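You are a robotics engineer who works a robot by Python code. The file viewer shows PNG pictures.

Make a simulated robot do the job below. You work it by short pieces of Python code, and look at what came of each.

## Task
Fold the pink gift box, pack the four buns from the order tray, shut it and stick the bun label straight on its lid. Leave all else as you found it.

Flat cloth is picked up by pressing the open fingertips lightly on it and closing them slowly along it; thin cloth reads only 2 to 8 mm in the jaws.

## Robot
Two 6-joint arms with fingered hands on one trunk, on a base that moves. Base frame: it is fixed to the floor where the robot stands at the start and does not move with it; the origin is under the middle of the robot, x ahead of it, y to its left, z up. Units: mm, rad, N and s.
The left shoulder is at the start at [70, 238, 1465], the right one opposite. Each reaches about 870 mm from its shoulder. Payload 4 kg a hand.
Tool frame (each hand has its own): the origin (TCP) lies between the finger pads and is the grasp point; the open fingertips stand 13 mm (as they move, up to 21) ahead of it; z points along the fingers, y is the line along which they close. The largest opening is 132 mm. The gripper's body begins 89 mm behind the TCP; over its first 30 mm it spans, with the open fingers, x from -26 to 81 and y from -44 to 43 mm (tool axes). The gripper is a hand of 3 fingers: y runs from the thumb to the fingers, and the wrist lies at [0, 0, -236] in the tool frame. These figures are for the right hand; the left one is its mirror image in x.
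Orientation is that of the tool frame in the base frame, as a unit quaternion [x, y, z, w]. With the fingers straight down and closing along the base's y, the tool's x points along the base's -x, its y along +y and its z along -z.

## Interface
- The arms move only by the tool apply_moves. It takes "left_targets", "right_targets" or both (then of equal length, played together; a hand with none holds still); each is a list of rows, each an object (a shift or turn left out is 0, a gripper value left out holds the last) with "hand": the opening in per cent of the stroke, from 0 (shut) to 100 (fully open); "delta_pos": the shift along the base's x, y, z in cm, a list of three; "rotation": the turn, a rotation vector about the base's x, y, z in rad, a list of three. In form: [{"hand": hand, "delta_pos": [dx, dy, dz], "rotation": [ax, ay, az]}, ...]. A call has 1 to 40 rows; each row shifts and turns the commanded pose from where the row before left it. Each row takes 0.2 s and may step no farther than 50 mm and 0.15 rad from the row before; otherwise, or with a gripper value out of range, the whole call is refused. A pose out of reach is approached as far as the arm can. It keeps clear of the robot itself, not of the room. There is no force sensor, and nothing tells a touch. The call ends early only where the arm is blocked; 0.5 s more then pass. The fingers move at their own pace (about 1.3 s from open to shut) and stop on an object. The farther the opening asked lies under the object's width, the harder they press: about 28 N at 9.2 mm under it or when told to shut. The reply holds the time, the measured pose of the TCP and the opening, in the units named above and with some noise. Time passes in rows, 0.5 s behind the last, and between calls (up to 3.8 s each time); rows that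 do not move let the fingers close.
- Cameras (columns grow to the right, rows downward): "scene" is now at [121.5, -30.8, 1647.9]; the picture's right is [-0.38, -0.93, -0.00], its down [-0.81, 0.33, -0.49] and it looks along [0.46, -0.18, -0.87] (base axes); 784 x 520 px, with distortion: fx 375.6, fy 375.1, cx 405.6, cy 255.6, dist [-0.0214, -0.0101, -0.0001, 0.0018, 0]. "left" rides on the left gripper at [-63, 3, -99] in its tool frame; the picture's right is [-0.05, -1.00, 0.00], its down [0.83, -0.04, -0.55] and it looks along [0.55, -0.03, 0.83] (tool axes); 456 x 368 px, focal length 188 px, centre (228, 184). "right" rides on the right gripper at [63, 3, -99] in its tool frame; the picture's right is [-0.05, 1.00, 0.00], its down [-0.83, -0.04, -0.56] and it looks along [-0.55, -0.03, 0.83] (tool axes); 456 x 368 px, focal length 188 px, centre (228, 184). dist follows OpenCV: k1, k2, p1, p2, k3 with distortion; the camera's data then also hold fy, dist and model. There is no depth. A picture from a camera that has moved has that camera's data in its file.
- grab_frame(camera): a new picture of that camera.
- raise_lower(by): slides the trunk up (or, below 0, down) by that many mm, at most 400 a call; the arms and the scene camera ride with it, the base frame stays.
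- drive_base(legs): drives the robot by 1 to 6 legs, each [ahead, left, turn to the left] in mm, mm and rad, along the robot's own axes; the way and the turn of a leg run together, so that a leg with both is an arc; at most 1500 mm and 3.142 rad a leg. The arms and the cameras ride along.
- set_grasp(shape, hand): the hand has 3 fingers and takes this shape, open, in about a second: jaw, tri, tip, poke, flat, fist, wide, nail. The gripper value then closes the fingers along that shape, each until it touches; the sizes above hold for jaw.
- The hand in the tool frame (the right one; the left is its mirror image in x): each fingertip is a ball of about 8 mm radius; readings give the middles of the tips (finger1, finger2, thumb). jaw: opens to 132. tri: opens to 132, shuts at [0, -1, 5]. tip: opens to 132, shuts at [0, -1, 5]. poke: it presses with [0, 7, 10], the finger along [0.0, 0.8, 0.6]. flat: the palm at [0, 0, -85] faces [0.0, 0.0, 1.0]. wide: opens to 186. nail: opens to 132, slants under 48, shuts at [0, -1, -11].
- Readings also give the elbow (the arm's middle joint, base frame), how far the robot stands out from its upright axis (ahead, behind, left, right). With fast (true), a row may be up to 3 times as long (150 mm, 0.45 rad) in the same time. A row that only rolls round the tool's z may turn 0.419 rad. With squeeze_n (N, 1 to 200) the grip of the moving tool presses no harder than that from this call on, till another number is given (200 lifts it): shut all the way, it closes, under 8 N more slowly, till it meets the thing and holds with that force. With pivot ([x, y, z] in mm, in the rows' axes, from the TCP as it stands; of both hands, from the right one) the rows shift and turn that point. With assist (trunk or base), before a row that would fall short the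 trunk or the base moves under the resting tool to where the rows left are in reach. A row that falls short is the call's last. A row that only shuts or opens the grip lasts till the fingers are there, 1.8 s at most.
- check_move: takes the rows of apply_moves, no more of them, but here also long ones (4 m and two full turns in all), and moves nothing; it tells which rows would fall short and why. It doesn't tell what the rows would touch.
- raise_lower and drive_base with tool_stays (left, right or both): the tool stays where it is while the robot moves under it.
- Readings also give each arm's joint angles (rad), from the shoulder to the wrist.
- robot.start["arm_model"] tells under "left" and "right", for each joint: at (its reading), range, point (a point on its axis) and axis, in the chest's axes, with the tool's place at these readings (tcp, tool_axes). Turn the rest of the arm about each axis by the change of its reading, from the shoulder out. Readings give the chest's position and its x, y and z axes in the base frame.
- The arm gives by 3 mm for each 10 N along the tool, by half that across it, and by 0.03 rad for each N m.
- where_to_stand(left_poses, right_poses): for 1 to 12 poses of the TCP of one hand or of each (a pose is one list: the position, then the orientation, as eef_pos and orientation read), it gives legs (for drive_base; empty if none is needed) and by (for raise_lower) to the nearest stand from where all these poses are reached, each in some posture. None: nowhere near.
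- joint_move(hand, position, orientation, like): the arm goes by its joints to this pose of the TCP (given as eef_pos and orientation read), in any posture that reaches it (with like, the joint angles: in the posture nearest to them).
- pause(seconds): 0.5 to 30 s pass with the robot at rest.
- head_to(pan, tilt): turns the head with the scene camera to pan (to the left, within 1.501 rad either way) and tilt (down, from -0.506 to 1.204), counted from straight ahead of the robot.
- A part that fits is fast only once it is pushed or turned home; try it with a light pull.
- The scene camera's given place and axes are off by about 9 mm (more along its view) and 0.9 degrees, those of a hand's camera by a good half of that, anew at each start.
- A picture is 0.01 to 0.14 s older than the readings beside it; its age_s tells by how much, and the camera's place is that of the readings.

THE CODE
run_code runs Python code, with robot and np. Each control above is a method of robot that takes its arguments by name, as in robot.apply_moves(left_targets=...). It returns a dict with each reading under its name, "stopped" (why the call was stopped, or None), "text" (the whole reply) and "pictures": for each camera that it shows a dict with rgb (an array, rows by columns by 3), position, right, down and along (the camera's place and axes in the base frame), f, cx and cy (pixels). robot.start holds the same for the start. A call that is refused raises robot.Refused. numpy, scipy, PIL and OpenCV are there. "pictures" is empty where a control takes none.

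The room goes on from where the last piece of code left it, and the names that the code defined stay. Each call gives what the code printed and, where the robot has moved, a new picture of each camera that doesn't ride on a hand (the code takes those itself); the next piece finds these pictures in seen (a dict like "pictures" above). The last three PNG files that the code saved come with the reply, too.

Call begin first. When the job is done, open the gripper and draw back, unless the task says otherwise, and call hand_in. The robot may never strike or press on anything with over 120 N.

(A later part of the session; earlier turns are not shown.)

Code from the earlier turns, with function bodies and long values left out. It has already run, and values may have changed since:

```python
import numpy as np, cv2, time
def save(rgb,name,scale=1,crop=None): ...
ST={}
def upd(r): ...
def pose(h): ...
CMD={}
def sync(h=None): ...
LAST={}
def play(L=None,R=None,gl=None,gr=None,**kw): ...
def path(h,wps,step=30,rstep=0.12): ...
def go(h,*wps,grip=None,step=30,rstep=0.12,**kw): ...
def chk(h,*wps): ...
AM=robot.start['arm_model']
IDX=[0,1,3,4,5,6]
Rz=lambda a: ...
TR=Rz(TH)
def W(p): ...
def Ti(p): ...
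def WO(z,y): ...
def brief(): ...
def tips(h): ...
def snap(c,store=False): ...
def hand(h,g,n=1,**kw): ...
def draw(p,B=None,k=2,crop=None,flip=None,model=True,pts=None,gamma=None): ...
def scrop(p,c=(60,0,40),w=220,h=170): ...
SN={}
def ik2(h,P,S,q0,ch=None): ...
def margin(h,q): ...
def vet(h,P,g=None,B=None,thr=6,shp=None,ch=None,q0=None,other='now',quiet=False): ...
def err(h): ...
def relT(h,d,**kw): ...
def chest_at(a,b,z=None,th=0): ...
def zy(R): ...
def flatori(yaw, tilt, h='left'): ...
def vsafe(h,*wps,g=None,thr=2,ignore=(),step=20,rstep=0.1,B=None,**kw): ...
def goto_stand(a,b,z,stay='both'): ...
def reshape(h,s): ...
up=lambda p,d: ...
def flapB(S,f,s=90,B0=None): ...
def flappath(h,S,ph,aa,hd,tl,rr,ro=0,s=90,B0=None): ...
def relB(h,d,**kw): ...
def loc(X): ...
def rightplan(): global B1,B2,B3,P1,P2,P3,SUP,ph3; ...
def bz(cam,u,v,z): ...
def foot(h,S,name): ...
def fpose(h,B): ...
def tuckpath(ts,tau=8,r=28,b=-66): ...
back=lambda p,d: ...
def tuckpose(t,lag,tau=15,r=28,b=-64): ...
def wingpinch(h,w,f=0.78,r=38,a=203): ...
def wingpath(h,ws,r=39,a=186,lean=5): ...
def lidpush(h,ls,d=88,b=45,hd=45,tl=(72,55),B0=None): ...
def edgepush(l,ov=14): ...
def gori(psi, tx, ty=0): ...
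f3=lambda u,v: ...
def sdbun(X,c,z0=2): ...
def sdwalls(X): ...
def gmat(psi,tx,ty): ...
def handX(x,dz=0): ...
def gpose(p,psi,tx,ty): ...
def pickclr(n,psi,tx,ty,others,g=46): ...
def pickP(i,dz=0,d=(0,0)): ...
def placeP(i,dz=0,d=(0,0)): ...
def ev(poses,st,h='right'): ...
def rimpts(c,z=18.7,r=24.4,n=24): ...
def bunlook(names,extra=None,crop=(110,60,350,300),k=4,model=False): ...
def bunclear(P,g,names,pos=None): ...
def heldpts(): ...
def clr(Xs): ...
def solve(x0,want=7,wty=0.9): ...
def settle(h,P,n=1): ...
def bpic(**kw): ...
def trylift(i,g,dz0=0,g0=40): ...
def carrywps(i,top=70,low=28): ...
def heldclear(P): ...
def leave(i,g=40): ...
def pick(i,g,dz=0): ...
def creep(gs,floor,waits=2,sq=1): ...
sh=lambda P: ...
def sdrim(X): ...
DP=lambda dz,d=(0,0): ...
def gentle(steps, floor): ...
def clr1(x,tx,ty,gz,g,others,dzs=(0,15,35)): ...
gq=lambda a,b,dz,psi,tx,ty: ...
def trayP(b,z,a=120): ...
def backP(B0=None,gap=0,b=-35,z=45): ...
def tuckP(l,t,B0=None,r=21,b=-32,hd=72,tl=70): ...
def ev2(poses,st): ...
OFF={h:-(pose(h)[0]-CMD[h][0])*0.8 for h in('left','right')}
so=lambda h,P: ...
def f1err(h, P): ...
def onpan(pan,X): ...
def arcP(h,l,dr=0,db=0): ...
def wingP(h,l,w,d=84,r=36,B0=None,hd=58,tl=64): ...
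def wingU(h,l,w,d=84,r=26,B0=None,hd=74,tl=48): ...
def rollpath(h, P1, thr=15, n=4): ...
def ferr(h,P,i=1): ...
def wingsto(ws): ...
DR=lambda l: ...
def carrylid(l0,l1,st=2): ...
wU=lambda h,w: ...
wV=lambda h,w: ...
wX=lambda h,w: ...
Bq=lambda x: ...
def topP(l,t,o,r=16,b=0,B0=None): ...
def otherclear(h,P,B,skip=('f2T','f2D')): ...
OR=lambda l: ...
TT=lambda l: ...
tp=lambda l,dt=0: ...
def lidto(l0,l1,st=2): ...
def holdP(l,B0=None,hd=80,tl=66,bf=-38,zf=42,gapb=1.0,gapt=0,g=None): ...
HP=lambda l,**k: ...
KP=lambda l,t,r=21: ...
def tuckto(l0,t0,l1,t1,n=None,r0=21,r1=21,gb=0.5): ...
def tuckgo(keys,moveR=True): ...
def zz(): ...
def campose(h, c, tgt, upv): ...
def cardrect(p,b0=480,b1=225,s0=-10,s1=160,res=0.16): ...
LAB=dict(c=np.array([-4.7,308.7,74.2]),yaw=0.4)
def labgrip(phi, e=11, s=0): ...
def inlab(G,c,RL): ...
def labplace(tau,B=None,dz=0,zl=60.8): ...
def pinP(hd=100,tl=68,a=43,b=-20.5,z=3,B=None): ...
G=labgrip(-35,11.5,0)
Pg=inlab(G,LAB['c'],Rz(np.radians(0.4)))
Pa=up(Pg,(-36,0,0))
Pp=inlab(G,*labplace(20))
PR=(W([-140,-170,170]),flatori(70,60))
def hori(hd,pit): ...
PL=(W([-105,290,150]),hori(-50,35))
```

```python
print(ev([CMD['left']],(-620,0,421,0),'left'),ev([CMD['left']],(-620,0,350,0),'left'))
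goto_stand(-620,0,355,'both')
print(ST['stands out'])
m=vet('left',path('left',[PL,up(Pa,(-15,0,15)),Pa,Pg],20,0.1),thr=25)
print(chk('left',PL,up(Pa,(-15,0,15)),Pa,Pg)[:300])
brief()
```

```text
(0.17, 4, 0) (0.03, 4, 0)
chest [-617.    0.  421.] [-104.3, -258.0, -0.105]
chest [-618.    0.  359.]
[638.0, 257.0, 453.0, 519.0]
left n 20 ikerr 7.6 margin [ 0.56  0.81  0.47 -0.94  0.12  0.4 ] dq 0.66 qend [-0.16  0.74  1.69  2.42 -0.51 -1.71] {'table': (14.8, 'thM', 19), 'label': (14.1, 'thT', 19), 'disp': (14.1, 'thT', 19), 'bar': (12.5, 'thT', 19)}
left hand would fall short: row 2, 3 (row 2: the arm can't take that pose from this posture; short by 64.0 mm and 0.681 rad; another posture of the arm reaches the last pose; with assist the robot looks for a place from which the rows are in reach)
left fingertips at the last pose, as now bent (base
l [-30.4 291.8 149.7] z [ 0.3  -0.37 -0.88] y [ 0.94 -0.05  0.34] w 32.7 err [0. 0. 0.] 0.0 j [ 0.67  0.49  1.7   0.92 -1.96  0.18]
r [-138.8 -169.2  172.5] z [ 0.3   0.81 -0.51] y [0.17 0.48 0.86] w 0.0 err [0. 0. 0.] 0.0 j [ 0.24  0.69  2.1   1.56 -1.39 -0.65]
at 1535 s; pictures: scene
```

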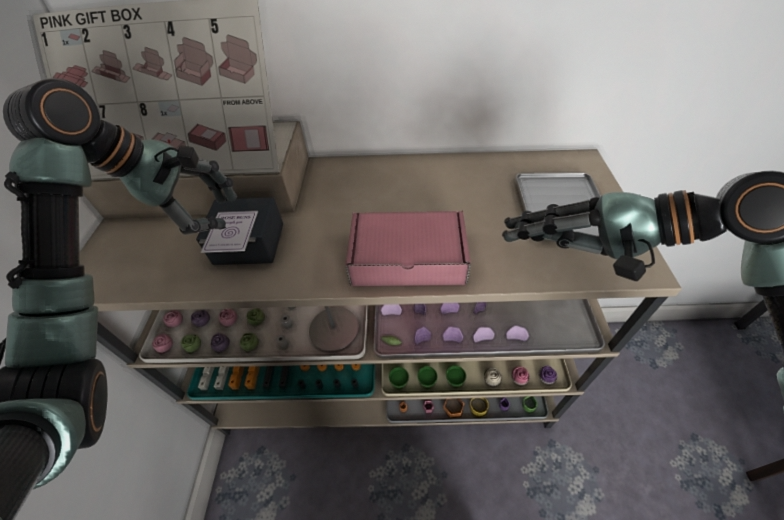

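```python
res=[]
for phi in (-30,-40):
  G_=labgrip(phi,11.5,0);Pg_=inlab(G_,LAB['c'],Rz(np.radians(0.4)));S_=[Pg_,up(Pg_,(-30,0,0)),up(Pg_,(-25,0,25))]
  for a in (-620,-670,-720):
    for z in (200,250,300,350):
      for b in (0,40,80):
        ch=chest_at(a,b,z,0);q=np.array([0.0,0.6,0,1.9,1.6,-0.6,-1.]);Q=[];E=0
        for P_ in S_: q,e,pts=ik2('left',*P_,q,ch);Q.append(q);E=max(E,e)
        Q=np.array(Q);sc=min(min(margin('left',q)[IDX].min() for q in Q),(-Q[:,5]).min())-E/50
        res.append((round(sc,2),phi,a,b,z,Q[:,4].round(1).tolist(),Q[:,5].round(2).tolist(),Ti(pts[2]).round().tolist()))
res.sort(reverse=True)
for r in res[:10]: print(r)
for r in [r for r in res if r[1]==-30][:6]: print(r)
for r in [r for r in res if r[3]==0][:4]: print(r)
```

```text
(np.float64(0.74), -40, -720, 0, 300, [2.0, 2.0, 2.0], [-0.81, -0.74, -0.74], [-568.0, 437.0, 60.0])
(np.float64(0.71), -40, -720, 0, 250, [1.9, 2.0, 1.9], [-0.78, -0.71, -0.71], [-562.0, 453.0, 26.0])
(np.float64(0.7), -40, -720, 0, 350, [2.0, 2.1, 2.1], [-0.85, -0.8, -0.78], [-568.0, 419.0, 96.0])
(np.float64(0.69), -40, -720, 40, 250, [1.7, 1.8, 1.7], [-0.76, -0.69, -0.7], [-557.0, 469.0, 8.0])
(np.float64(0.69), -40, -720, 40, 200, [1.7, 1.7, 1.7], [-0.77, -0.69, -0.72], [-544.0, 482.0, -26.0])
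(np.float64(0.69), -40, -720, 0, 200, [1.8, 1.9, 1.9], [-0.78, -0.69, -0.71], [-553.0, 466.0, -6.0])
(np.float64(0.68), -40, -720, 40, 300, [1.8, 1.9, 1.8], [-0.77, -0.71, -0.71], [-566.0, 454.0, 43.0])
(np.float64(0.67), -40, -720, 80, 200, [1.5, 1.5, 1.5], [-0.78, -0.72, -0.75], [-534.0, 489.0, -47.0])
(np.float64(0.63), -40, -670, 40, 350, [2.0, 2.1, 2.0], [-0.71, -0.65, -0.63], [-571.0, 467.0, 89.0])
(np.float64(0.63), -40, -720, 80, 250, [1.6, 1.6, 1.5], [-0.75, -0.7, -0.72], [-551.0, 478.0, -11.0])
(np.float64(0.56), -30, -720, 80, 250, [1.3, 1.2, 1.2], [-0.6, -0.56, -0.6], [-567.0, 459.0, -27.0])
(np.float64(0.55), -30, -720, 80, 200, [1.1, 1.1, 1.1], [-0.67, -0.63, -0.68], [-546.0, 471.0, -64.0])
(np.float64(0.54), -30, -720, 40, 200, [1.3, 1.3, 1.3], [-0.62, -0.55, -0.59], [-559.0, 474.0, -39.0])
(np.float64(0.52), -30, -720, 80, 300, [1.4, 1.4, 1.3], [-0.56, -0.52, -0.55], [-582.0, 446.0, 12.0])
(np.float64(0.52), -30, -720, 0, 350, [1.9, 2.0, 1.9], [-0.59, -0.54, -0.52], [-594.0, 414.0, 85.0])
(np.float64(0.51), -30, -720, 40, 350, [1.8, 1.8, 1.7], [-0.56, -0.51, -0.51], [-594.0, 426.0, 69.0])
(np.float64(0.74), -40, -720, 0, 300, [2.0, 2.0, 2.0], [-0.81, -0.74, -0.74], [-568.0, 437.0, 60.0])
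(np.float64(0.71), -40, -720, 0, 250, [1.9, 2.0, 1.9], [-0.78, -0.71, -0.71], [-562.0, 453.0, 26.0])
(np.float64(0.7), -40, -720, 0, 350, [2.0, 2.1, 2.1], [-0.85, -0.8, -0.78], [-568.0, 419.0, 96.0])
(np.float64(0.69), -40, -720, 0, 200, [1.8, 1.9, 1.9], [-0.78, -0.69, -0.71], [-553.0, 466.0, -6.0])
at 1535 s; pictures: none, as the robot has not moved
```

```python
ims=[]
for pan in (1.5,-1.5):
    r=upd(robot.head_to(pan=pan,tilt=0.9));p_=snap('scene');ims.append(draw(p_,k=1,model=False,pts=np.array([[a,b,-850] for a in(-900,-1000,-1100) for b in(-300,0,300)],float)))
upd(robot.head_to(pan=0.15,tilt=0.75))
save(np.hstack(ims),'z.png')
```

```text
at 1542 s; pictures: scene, z.png
```

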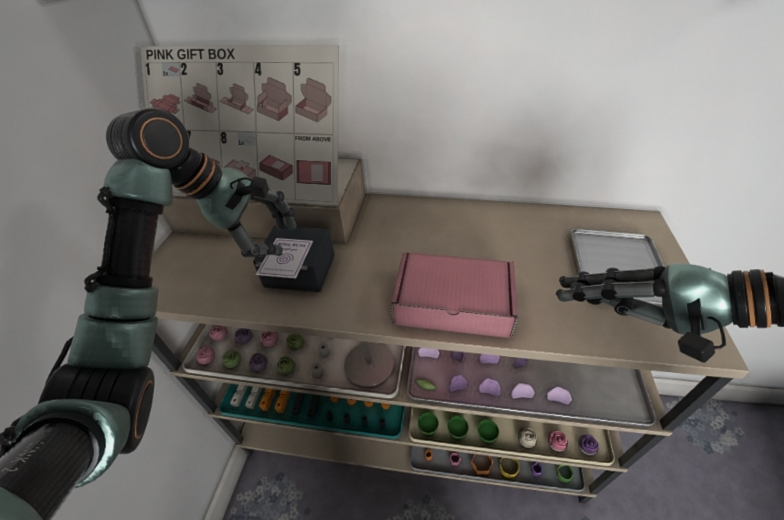

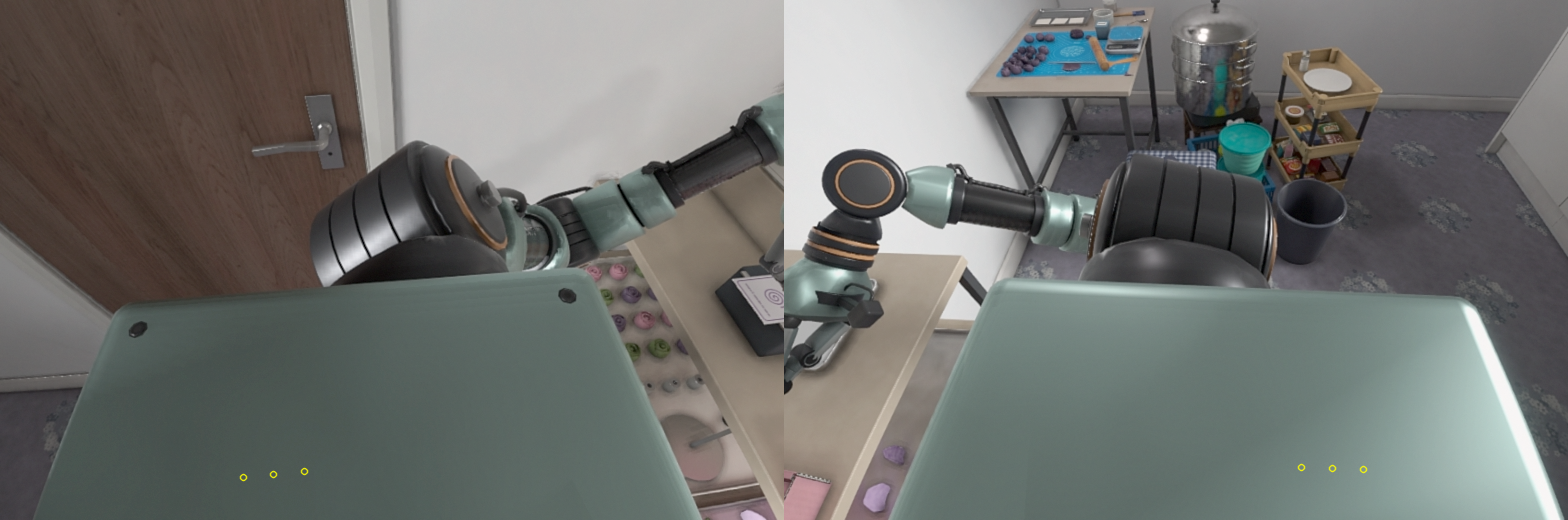

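```python
best=[]
for c in ([-330,-480,60],[-250,-450,100],[-330,-420,0]):
  for ang in range(0,360,30):
    upv=np.array([np.cos(np.radians(ang)),np.sin(np.radians(ang)),0.])
    P=campose('right',np.array(c,float),[-800,-150,-850],upv)
    m,e,w,q=vet('right',path('right',[P],30,0.12),thr=40,quiet=True)
    if not w and e<2: best.append((round(m,2),c,ang,P))
best.sort(key=lambda x:-x[0]);print([b[:3] for b in best[:5]])
if best:
    vsafe('right',best[0][3],thr=30,step=35,rstep=0.13);hand('right',None,1)
    save(draw(snap('right'),k=3,model=False,pts=np.array([[a,b,-850] for a in(-900,-1000,-1100) for b in(-300,0,300)],float)),'z.png')
```

```text
[(np.float64(0.34), [-330, -420, 0], 90), (np.float64(0.09), [-250, -450, 100], 90), (np.float64(-0.12), [-330, -420, 0], 120), (np.float64(-0.18), [-330, -480, 60], 120), (np.float64(-0.35), [-250, -450, 100], 120)]
right n 15 ikerr 0.1 margin [0.67 0.93 0.41 0.72 0.34 2.41] dq 0.11 qend [-0.36  0.99  1.44  1.84 -1.67 -0.02] {}
at 1546 s; pictures: scene, z.png
```

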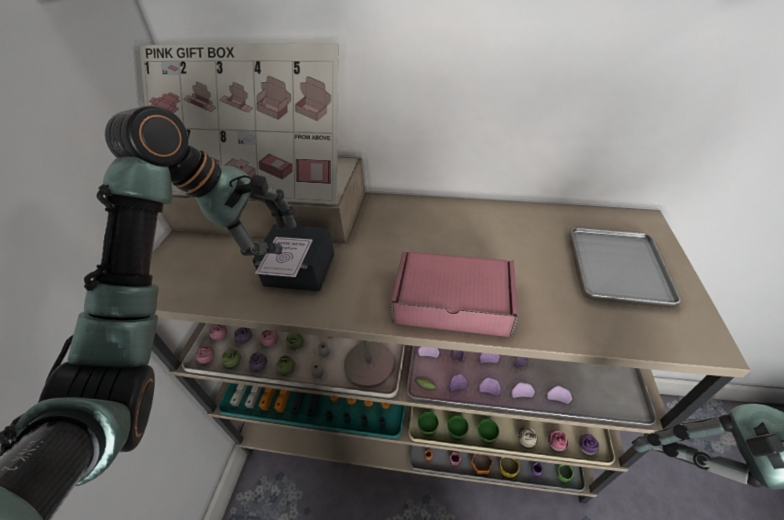

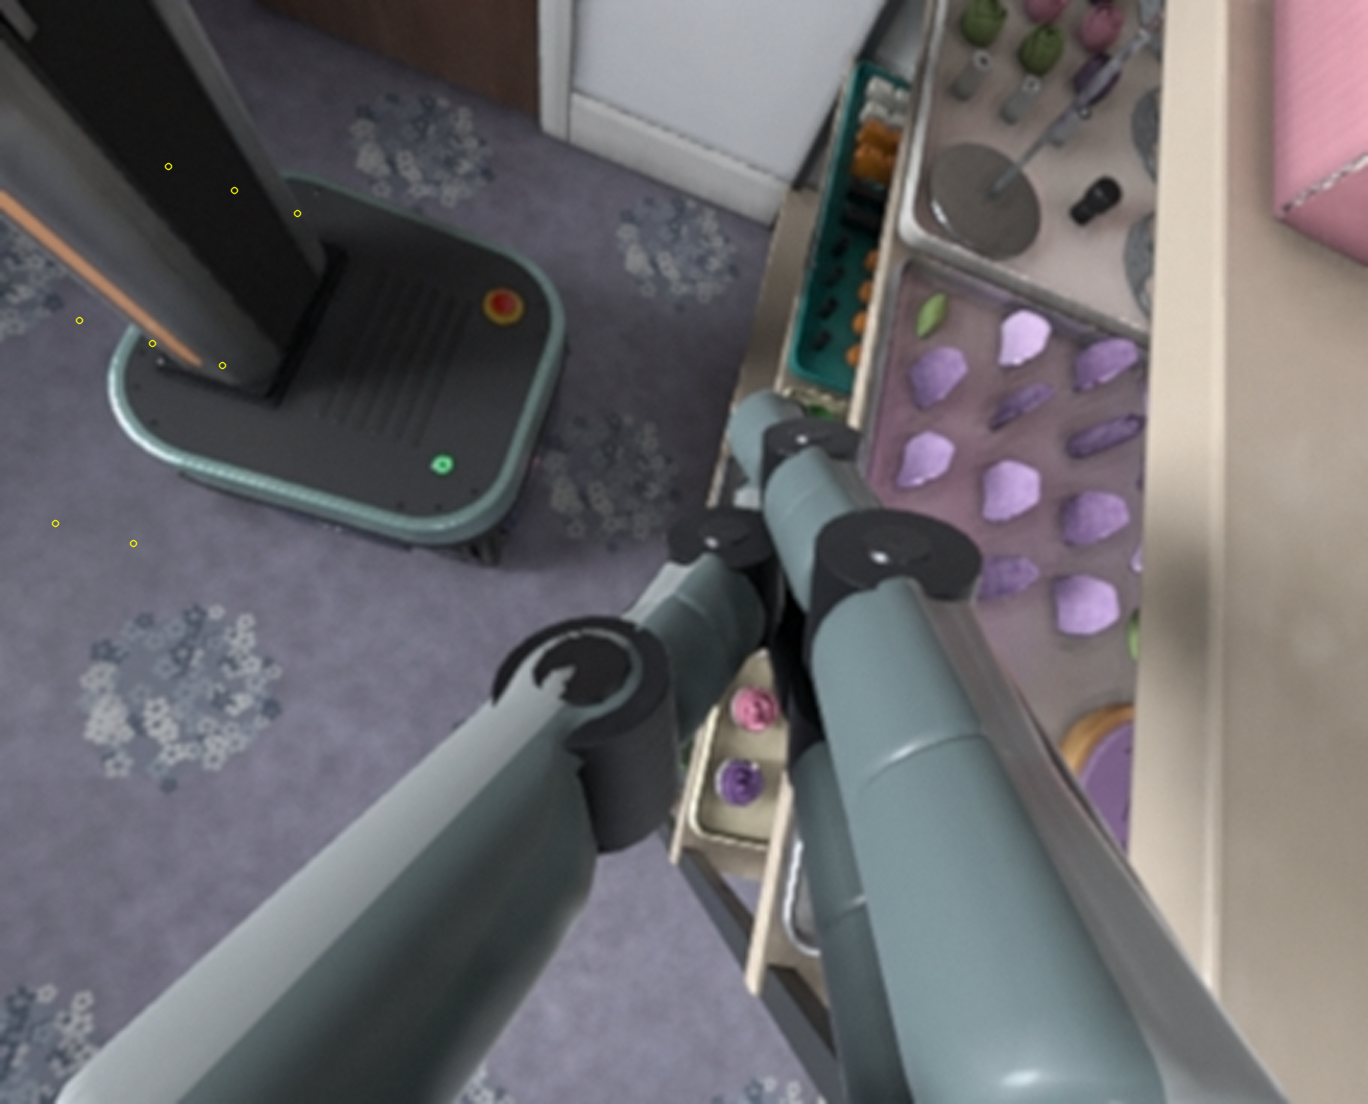

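```python
vsafe('right',up(PR,(-60,-60,-20)),up(PR,(-30,-20,0)),thr=25,step=35,rstep=0.13)
vsafe('left',PL,thr=20)
print(ev([CMD['left']],(-720,0,355,0),'left'),ev([CMD['right']],(-720,0,355,0)))
goto_stand(-720,0,355,'both')
vsafe('left',up(Pa,(-12,0,15)),Pa,thr=12)
print(settle('left',Pa,2))
brief()
pl2=snap('left');ps2=snap('scene')
LC=np.array([[45.6,347.6,74.2],[45.8,270.8,74.2],[-55,270,74.2],[-55.2,346.4,74.2]])
save(draw(pl2,k=3,model=False,pts=LC),'h.png')
```

```text
right n 17 ikerr 33.3 margin [-0.16  0.42  0.35 -0.7   0.98  0.85] dq 0.71 qend [-0.5   2.15  2.15  3.56 -0.5  -2.15] {}
Traceback (most recent call last):
  File "code325", line 1, in <module>
    vsafe('right',up(PR,(-60,-60,-20)),up(PR,(-30,-20,0)),thr=25,step=35,rstep=0.13)
    ~~~~~^^^^^^^^^^^^^^^^^^^^^^^^^^^^^^^^^^^^^^^^^^^^^^^^^^^^^^^^^^^^^^^^^^^^^^^^^^^
  File "code63", line 8, in vsafe
    return safe(h,*wps,grip=g,step=step,rstep=rstep,**kw)
  File "code58", line 6, in safe
    if not t.startswith('every'): raise Fail(h+' '+t[:400])
                                  ^^^^^^^^^^^^^^^^^^^^^^^^^
Fail: right right hand would fall short: row 1 (row 1: the arm can't take that pose from this posture; short by 347.0 mm and 1.85 rad; another posture of the arm reaches the last pose; with assist the robot looks for a place from which the rows are in reach)
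right fingertips at the last pose, as now bent (base frame): [[434.0, -377.0, 1144.0], [450.0, -379.0, 1162.0], [436.0, -393.0, 1156.0]]
at 1546 s; pictures: scene
```

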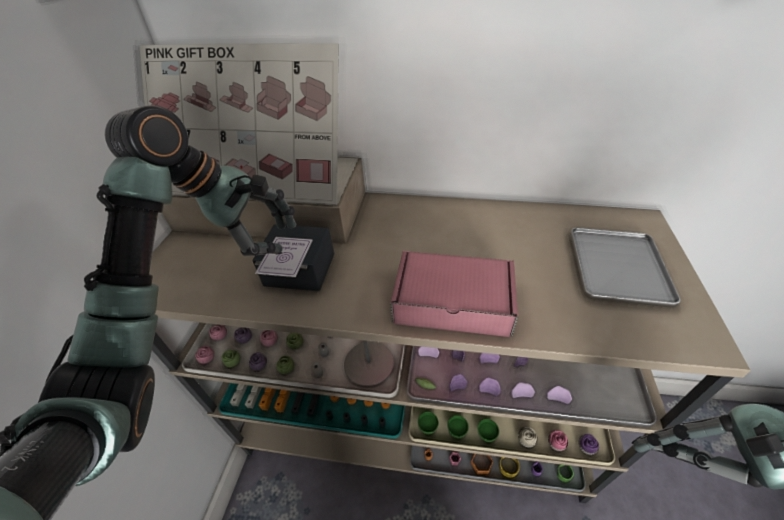

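```python
vsafe('right',PR,thr=25,step=35,rstep=0.13)
vsafe('left',PL,thr=20)
print(ev([CMD['left']],(-720,0,355,0),'left'),ev([CMD['right']],(-720,0,355,0)))
goto_stand(-720,0,355,'both')
vsafe('left',up(Pa,(-12,0,15)),Pa,thr=12)
print(settle('left',Pa,2))
brief()
pl2=snap('left');ps2=snap('scene')
LC=np.array([[45.6,347.6,74.2],[45.8,270.8,74.2],[-55,270,74.2],[-55.2,346.4,74.2]])
save(draw(pl2,k=3,model=False,pts=LC),'h.png')
```

```text
right n 15 ikerr 0.1 margin [-0.16  0.12  0.41 -1.2   0.99  0.5 ] dq 0.31 qend [-0.63  2.45  2.08  4.07 -0.64 -2.5 ] {}
left n 9 ikerr 0.2 margin [0.98 0.82 0.46 0.86 0.12 2.29] dq 0.32 qend [-0.18  1.5   2.05  2.   -0.6  -0.71] {}
(0.63, 4, 0) (0.41, 4, 0)
chest [-628.    1.  356.] [-111.8, -261.0, -0.106]
left n 8 ikerr 0.2 margin [ 0.69  0.77  0.49 -0.21  1.55  0.98] dq 0.55 qend [-0.28  0.82  1.78  2.63 -0.45 -1.87] {}
[ 0.6 -0.2  0.7]
l [-82.8 310.8  75.4] z [ 0.82 -0.57 -0.01] y [ 0.01 -0.    1.  ] w 32.7 err [-0.5 -1.2  0.1] 0.006 j [-0.28  0.84  1.78  2.66 -0.46 -1.89]
r [-30.2 -72.  288.9] z [ 0.32  0.92 -0.22] y [-0.6   0.38  0.71] w 0.0 err [ 0.  -0.2  0. ] 0.0 j [ 0.68  0.16  1.73  1.34 -1.5  -1.44]
at 1561 s; pictures: scene, h.png
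```

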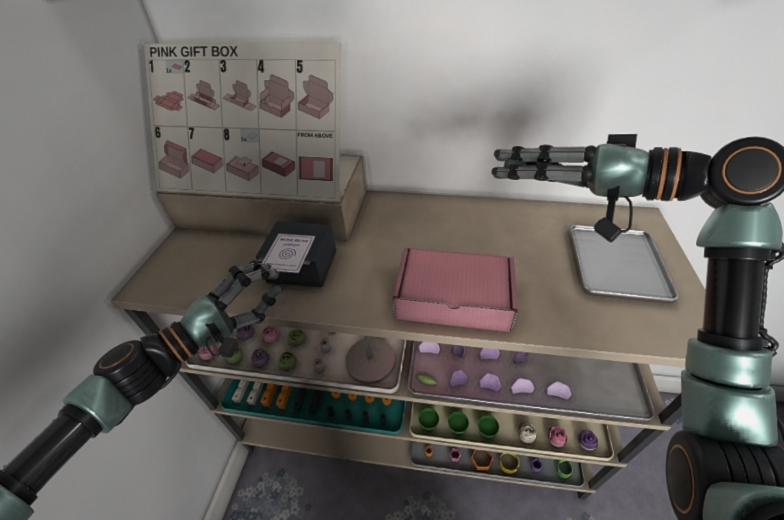

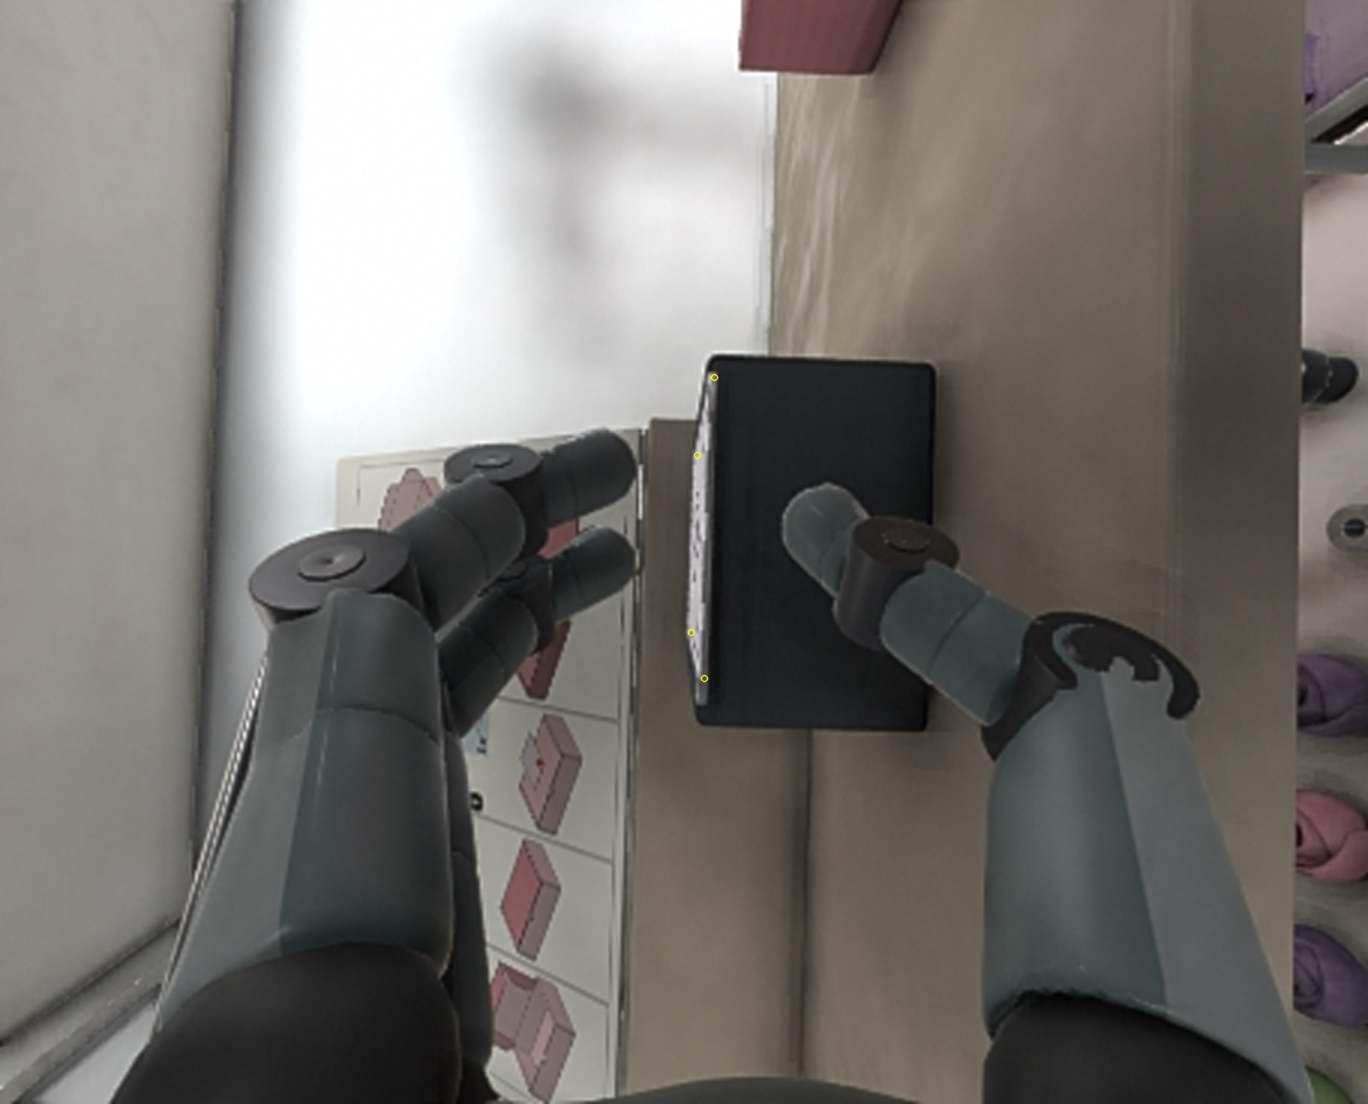

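```python
print(Ti(PR[0]).round(),TR.inv().apply(PR[1].apply([0,0,1])).round(2),Ti(CMD['right'][0]).round())
print({k:v for k,v in ST.items() if k not in('text','pictures','arm_model') and not k.startswith(('left_','right_'))})
print(ST['text'][:1500] if 'text' in ST else '')
```

```text
[-140. -170.  170.] [ 0.3   0.81 -0.5 ] [-30. -72. 289.]
{'stopped': None, 'clock': 1560.7, 'trunk travel left (down, up)': [-652.0, 288.0], 'robot x, y, heading': [-111.8, -261.0, -0.106], 'stands out': [617.0, 263.0, 549.0, 341.0], 'chest position': [-107.3, -258.8, 1206.1], 'chest axes': [[0.9948, -0.102, -0.0022], [0.102, 0.9948, -0.0007], [0.0023, 0.0005, 1.0]], 'head pan, tilt': [0.15, 0.75], 'left hand out of reach, approached as far as the arm can': "row 1 (row 1: the arm would meet the robot's body; short by 23.0 mm and 0.0 rad)", "left joints allow a turn about the tool's z of": [1.047, -4.887], 'stopped in row 2 (right hand)': 'the arm was blocked; the commanded pose is now the measured one', 'stopped in leg 1': 'the robot was blocked; the commanded pose is now the measured one', "right joints allow a turn about the tool's z of": [4.363, -1.571], 'cut short': 'leg 1', 'right hand out of reach, approached as far as the arm can': "row 9 (row 9: the arm can't take that pose from this posture; short by 19.0 mm and 0.087 rad)"}
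at 1561 s; pictures: none, as the robot has not moved
```

```python
_play0=play
def play(L=None,R=None,gl=None,gr=None,**kw):
    ok=_play0(L=L,R=R,gl=gl,gr=gr,**kw)
    bad=[k for k in LAST['r'] if 'out of reach' in k]
    if bad:
        print('FELL SHORT',{k:LAST['r'][k] for k in bad});upd(robot.pause(seconds=0.5))
        for k in bad: sync(k.split()[0])
        return False
    return ok
for k in [k for k in ST if 'out of reach' in k or 'stopped in' in k or k=='cut short']: del ST[k]
go('left',up(Pa,(-12,0,8)),step=8)
goto_stand(-715,0,355,'left')
print({k:v for k,v in ST.items() if 'cut' in k or 'stopped' in k})
brief()
```

```text
chest [-716.    0.  357.] [-199.4, -249.6, -0.102]
{'stopped': None}
l [-95.1 310.9  83.4] z [ 0.82 -0.57 -0.  ] y [0.01 0.   1.  ] w 32.7 err [0. 0. 0.] 0.0 j [ 0.02  0.65  1.57  2.19 -0.6  -1.53]
r [-116.5  -74.2  288.8] z [ 0.32  0.92 -0.22] y [-0.6   0.38  0.71] w 0.0 err [0. 0. 0.] 0.0 j [ 0.68  0.16  1.73  1.34 -1.5  -1.44]
at 1567 s; pictures: scene
```

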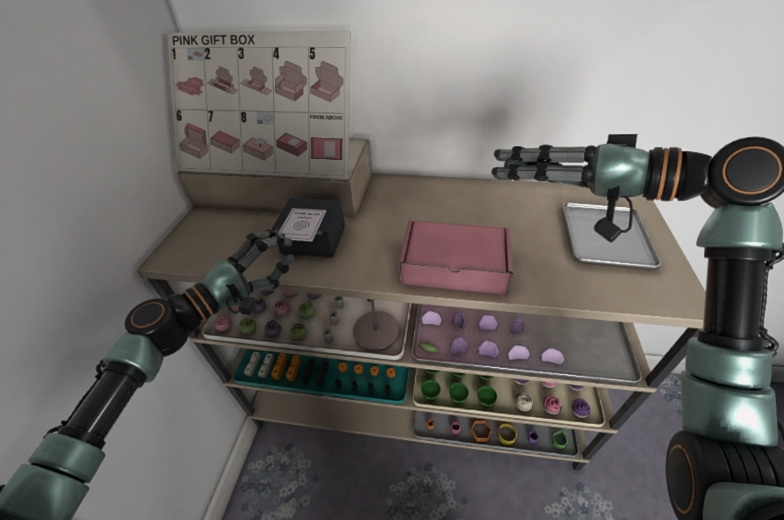

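```python
hand('left',14,1)
vsafe('left',Pa,thr=10,step=8)
print(settle('left',Pa,2));OFF['left']=CMD['left'][0]-Pa[0]
vsafe('left',so('left',up(Pg,(-3,0,0))),thr=2,step=6)
print(settle('left',Pg,2))
print(tips('left').round(1),ST['left_fingertips']);brief()
pl2=snap('left');ps2=snap('scene')
save(draw(pl2,k=6,crop=(140,90,320,260),model=False,pts=np.r_[LC,tips('left')]),'h.png')
save(draw(ps2,k=8,crop=scrop(ps2,(-20,309,74),120,100),model=False,pts=np.r_[LC,tips('left')]),'s.png')
```

```text
left n 2 ikerr 0.0 margin [1.21 0.78 0.99 0.71 1.37 1.46] dq 0.03 qend [ 0.08  0.6   1.49  2.14 -0.64 -1.54] {}
[-0.1 -0.7 -0.2]
left n 6 ikerr 0.1 margin [1.25 0.71 1.01 0.74 1.31 1.46] dq 0.02 qend [ 0.21  0.53  1.36  2.06 -0.7  -1.53] {}
[-0.6 -0.1  0.2]
[[-50.8 298.   92.1]
 [-37.2 317.9  91.5]
 [-44.2 308.7  56.3]] [[-12.1, 17.3, 5.0], [12.0, 16.5, 4.9], [0.2, -18.6, 4.3]]
l [-48.  310.9  74.9] z [ 0.82 -0.57  0.  ] y [-0. -0.  1.] w 18.1 err [ 0.1 -0.9  0.7] 0.006 j [ 0.21  0.54  1.36  2.08 -0.7  -1.54]
r [-116.5  -74.3  288.8] z [ 0.32  0.92 -0.22] y [-0.6   0.38  0.71] w 0.0 err [ 0.  -0.1  0. ] 0.0 j [ 0.68  0.16  1.73  1.34 -1.5  -1.44]
at 1575 s; pictures: scene, h.png, s.png
```

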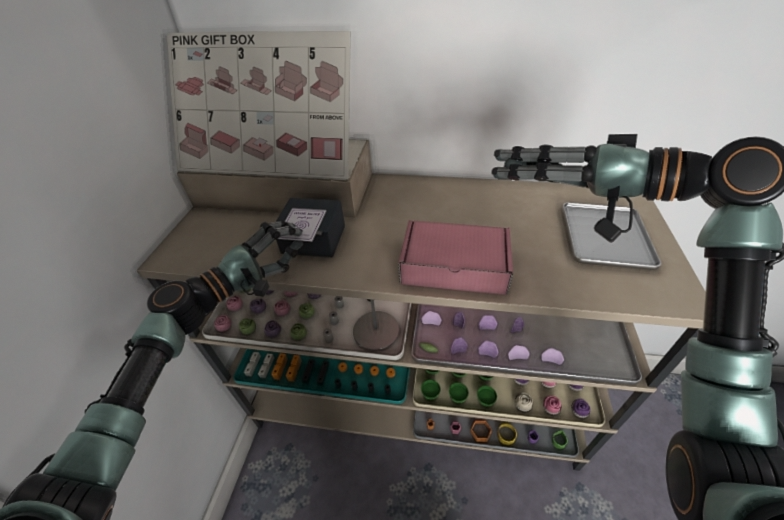

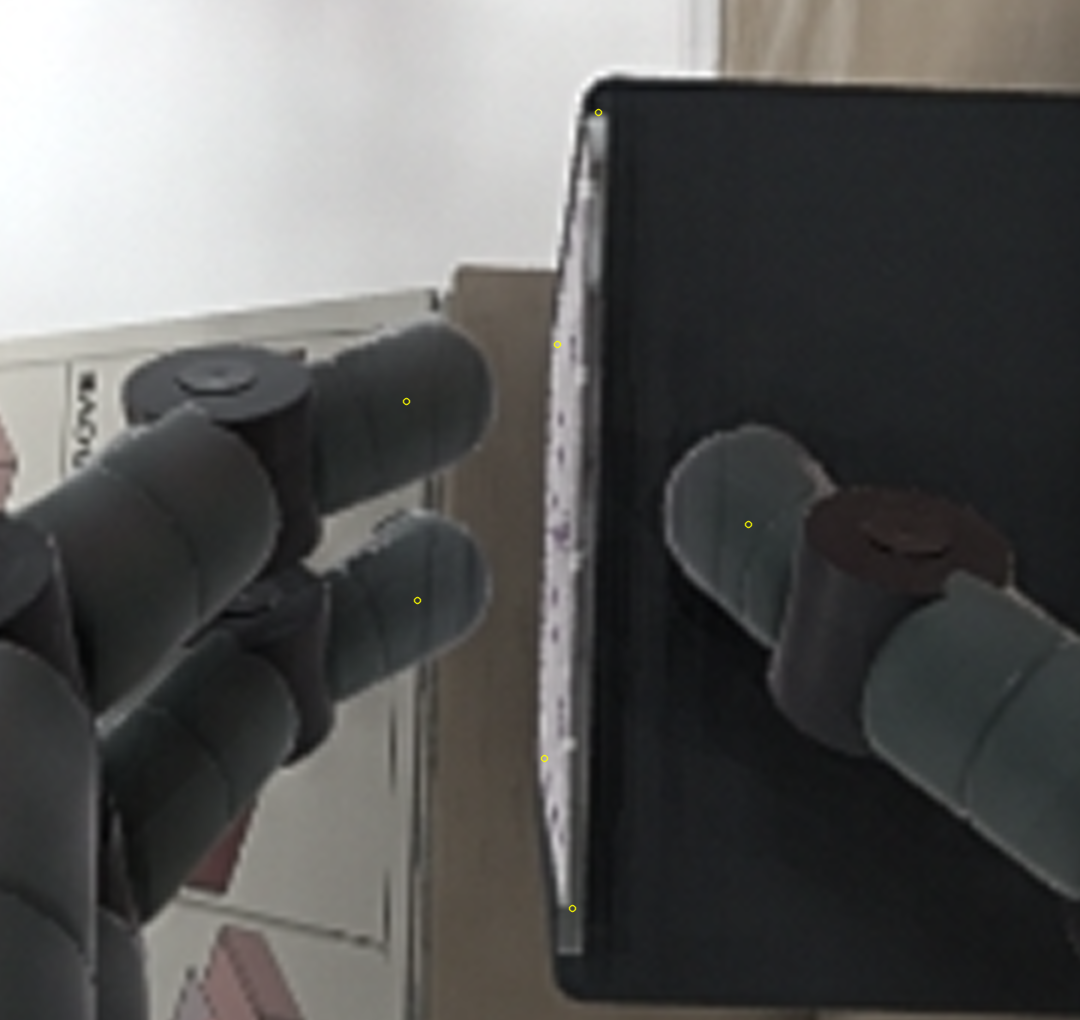

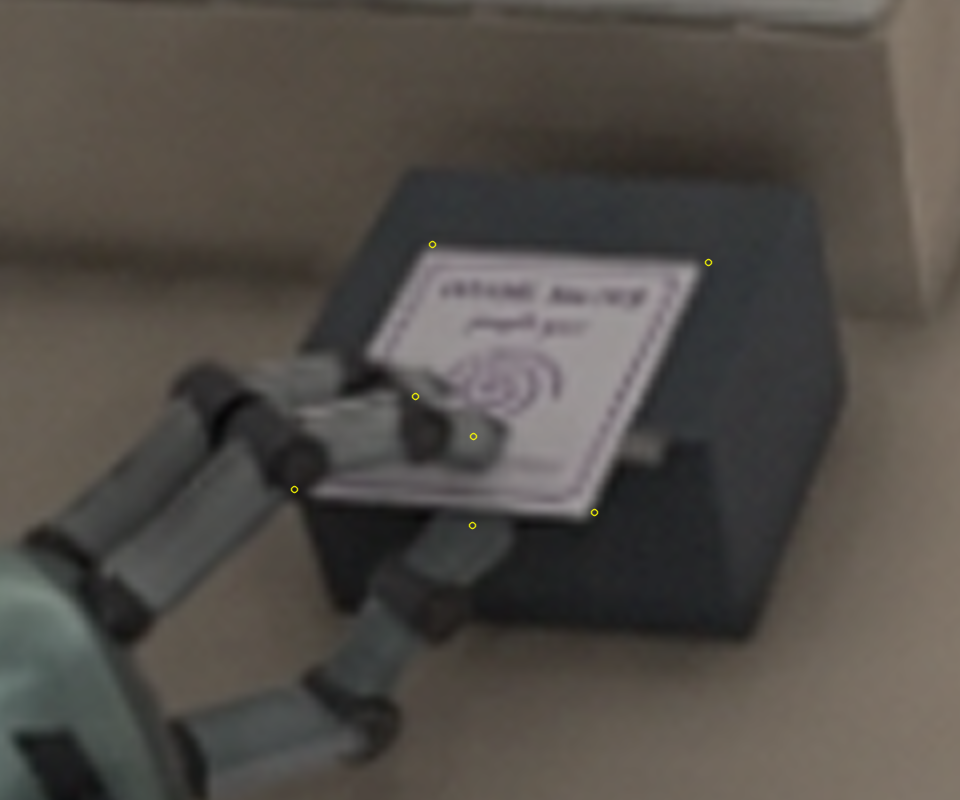

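```python
relT('left',(1.7,0,0))
hand('left',0,1,squeeze_n=3);hand('left',None,4)
print(tips('left').round(1),ST['left_fingertips']);brief()
def labpics(c=(-20,309,74),pts=None):
    global pl2,ps2
    pl2=SN['left']=snap('left');ps2=SN['scene']=snap('scene');SN['k']=8;SN['crop']=scrop(ps2,c,120,100)
    save(np.hstack([draw(pl2,k=5,crop=(140,100,320,260),model=False,pts=pts),draw(ps2,k=8,crop=SN['crop'],model=False,pts=pts)]),'h.png')
labpics(pts=LC)
```

```text
[[-47.6 298.1  80.8]
 [-34.  317.9  80.2]
 [-42.1 308.3  65.7]] [[-11.8, 7.5, 5.8], [12.2, 6.7, 5.7], [-0.4, -7.7, 4.4]]
l [-45.6 311.1  73.4] z [ 0.82 -0.57  0.  ] y [-0. -0.  1.] w 0.0 err [ 0.8 -0.7 -0.8] 0.006 j [ 0.22  0.54  1.35  2.07 -0.71 -1.54]
r [-116.6  -74.5  288.9] z [ 0.32  0.92 -0.22] y [-0.6   0.38  0.71] w 0.0 err [-0.1 -0.2  0.1] 0.0 j [ 0.68  0.16  1.73  1.34 -1.5  -1.44]
at 1578 s; pictures: scene, h.png
```

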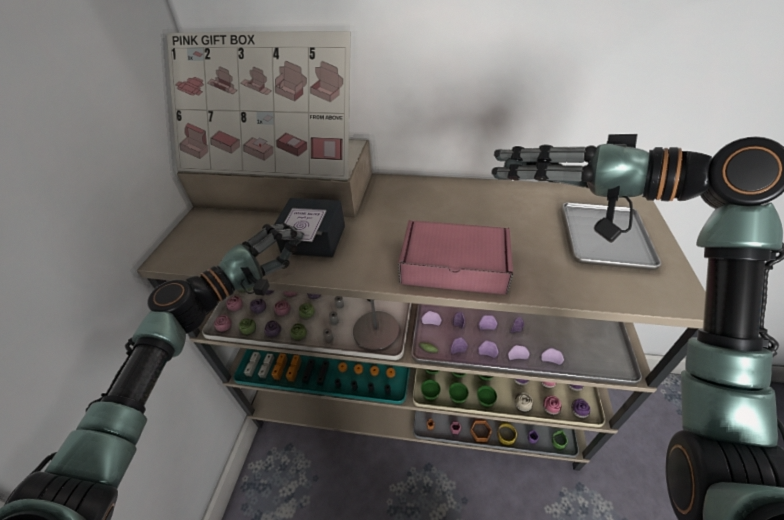

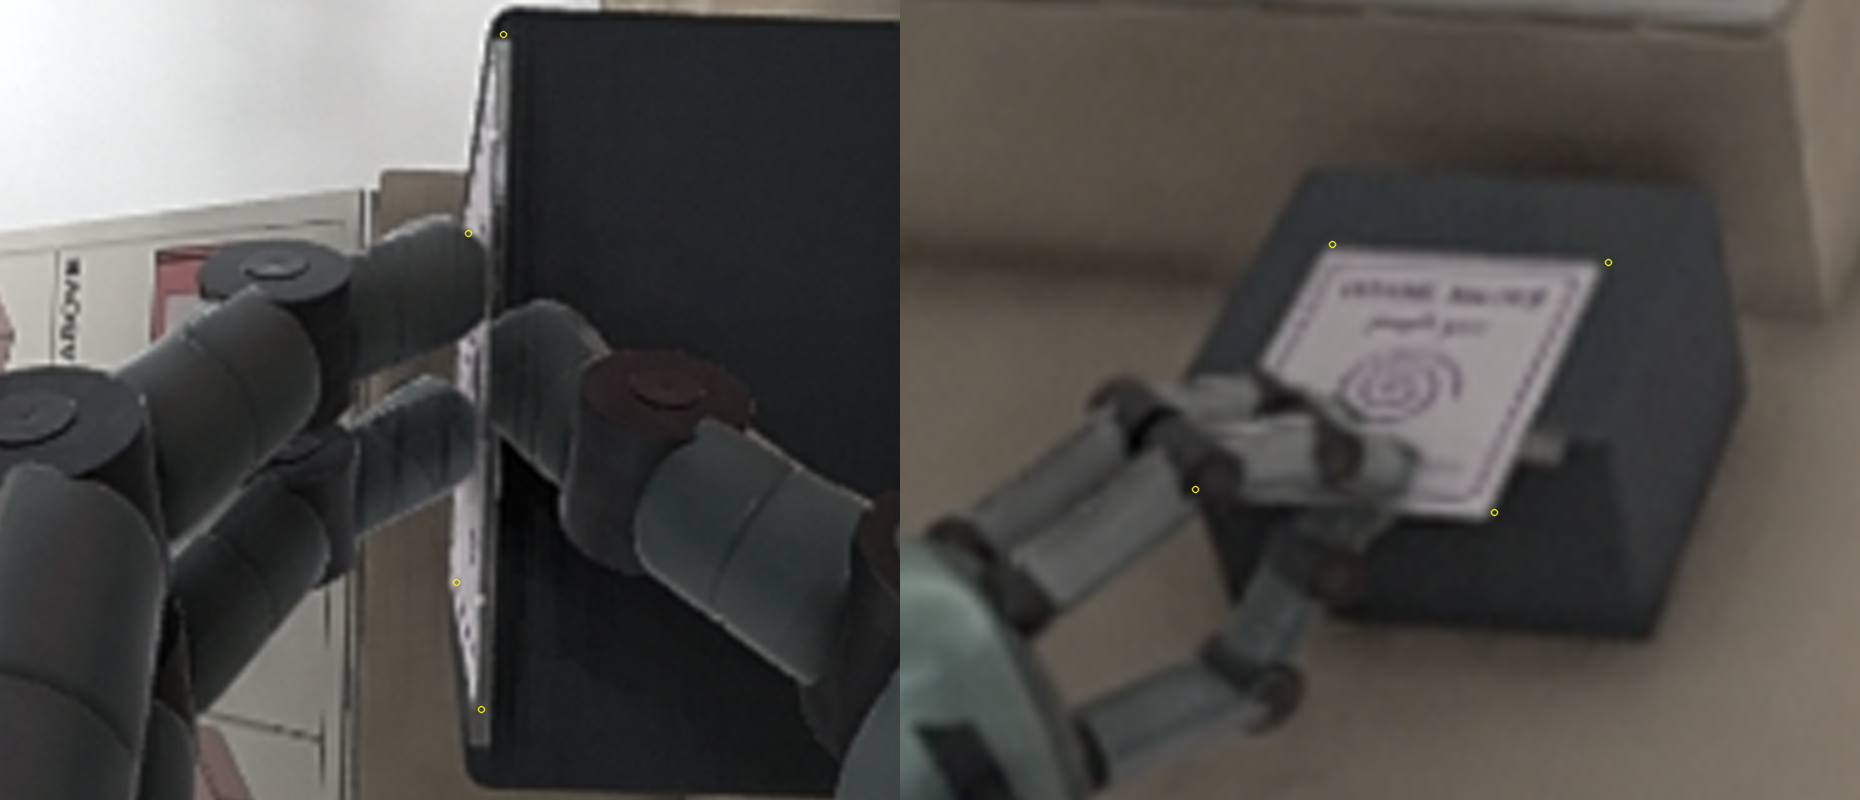

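```python
pg,Rg=pose('left')
LT=Rg.inv().apply(W(LC)-pg)   # label corners in the tool frame
print(LT.round(1))
def labc(P=None):
    p,R=P or pose('left');return Ti(R.apply(LT)+p)
go('left',up(CMD['left'],(-1.5,0,4.5)),step=1);hand('left',None,2)
print(tips('left').round(1),ST['left_fingertips'],err('left'))
labpics(pts=labc())
```

```text
[[ 81.9   0.3  54.1]
 [ 18.9   0.6  98.1]
 [-39.1   1.   15.7]
 [ 23.5   0.7 -28. ]]
[[-50.4 297.9  86.1]
 [-36.3 317.4  85.8]
 [-45.4 308.5  71.8]] [[-11.8, 7.5, 5.8], [12.2, 7.0, 6.3], [-0.4, -6.9, 3.8]] [-0.47 -0.85 -0.02]
at 1580 s; pictures: scene, h.png
```

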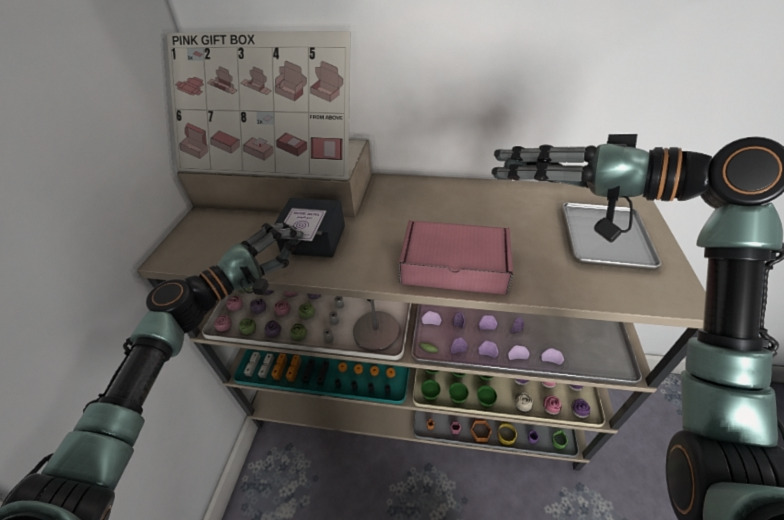

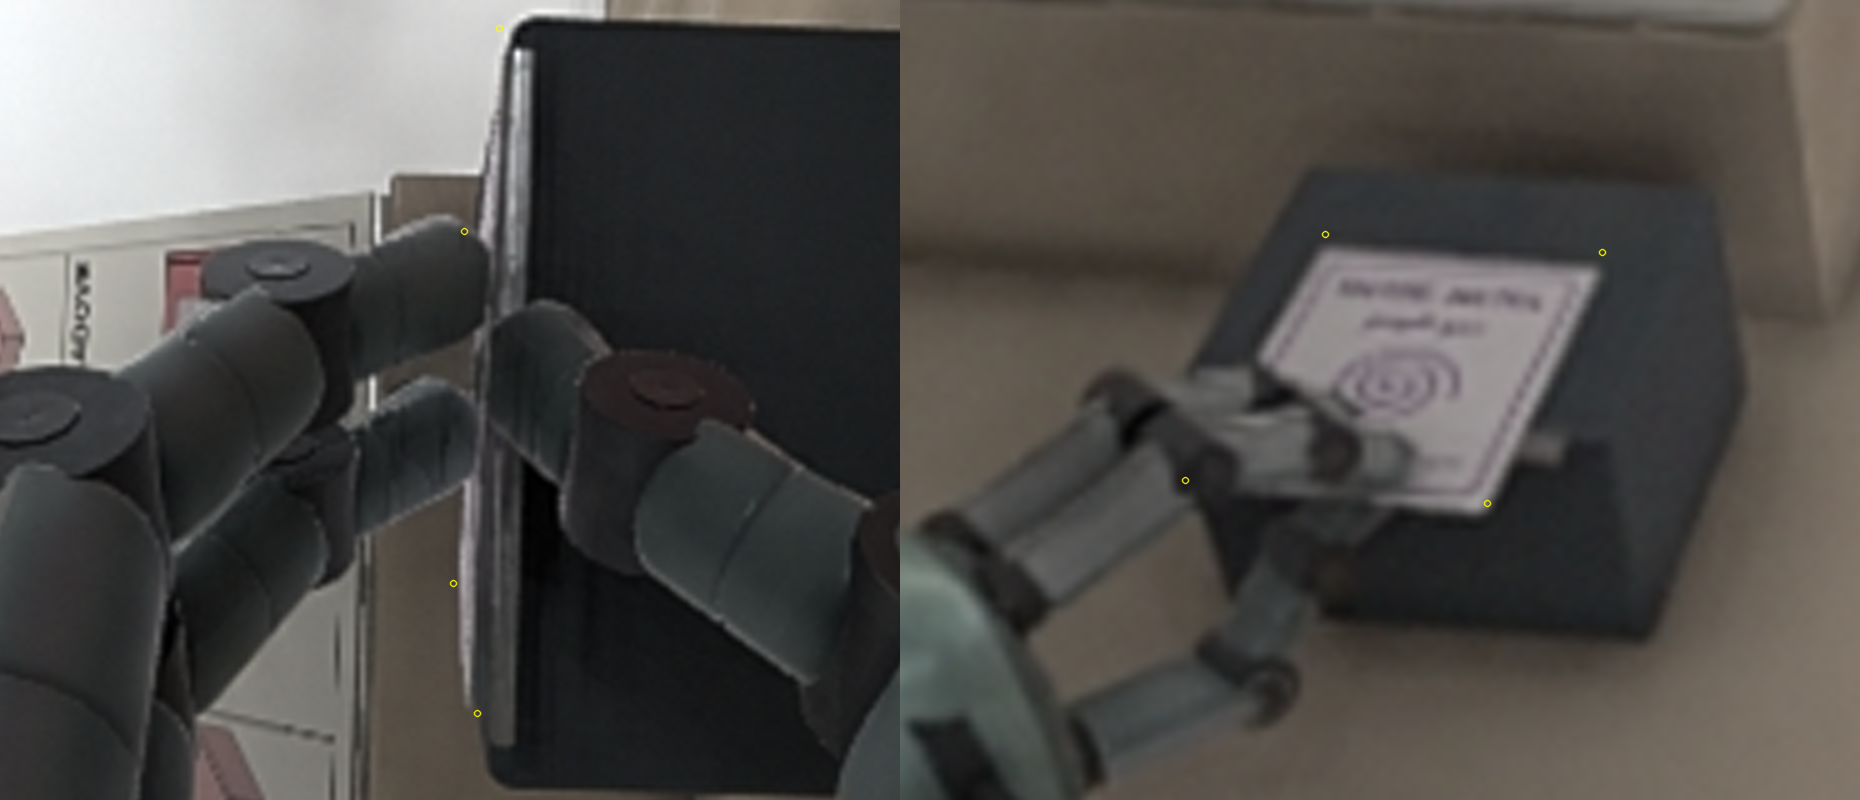

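```python
go('left',up(CMD['left'],(0,0,12)),step=2);hand('left',None,2)
print(tips('left').round(1),ST['left_fingertips'],err('left'))
labpics(pts=labc())
save(draw(pl2,k=3,model=False),'z.png')
```

```text
[[-50.4 299.1  98.8]
 [-36.3 318.6  98.5]
 [-45.5 309.7  84.5]] [[-11.8, 7.5, 5.8], [12.2, 7.0, 6.3], [-0.4, -6.9, 3.8]] [-0.48  0.36  0.68]
at 1583 s; pictures: scene, h.png, z.png
```

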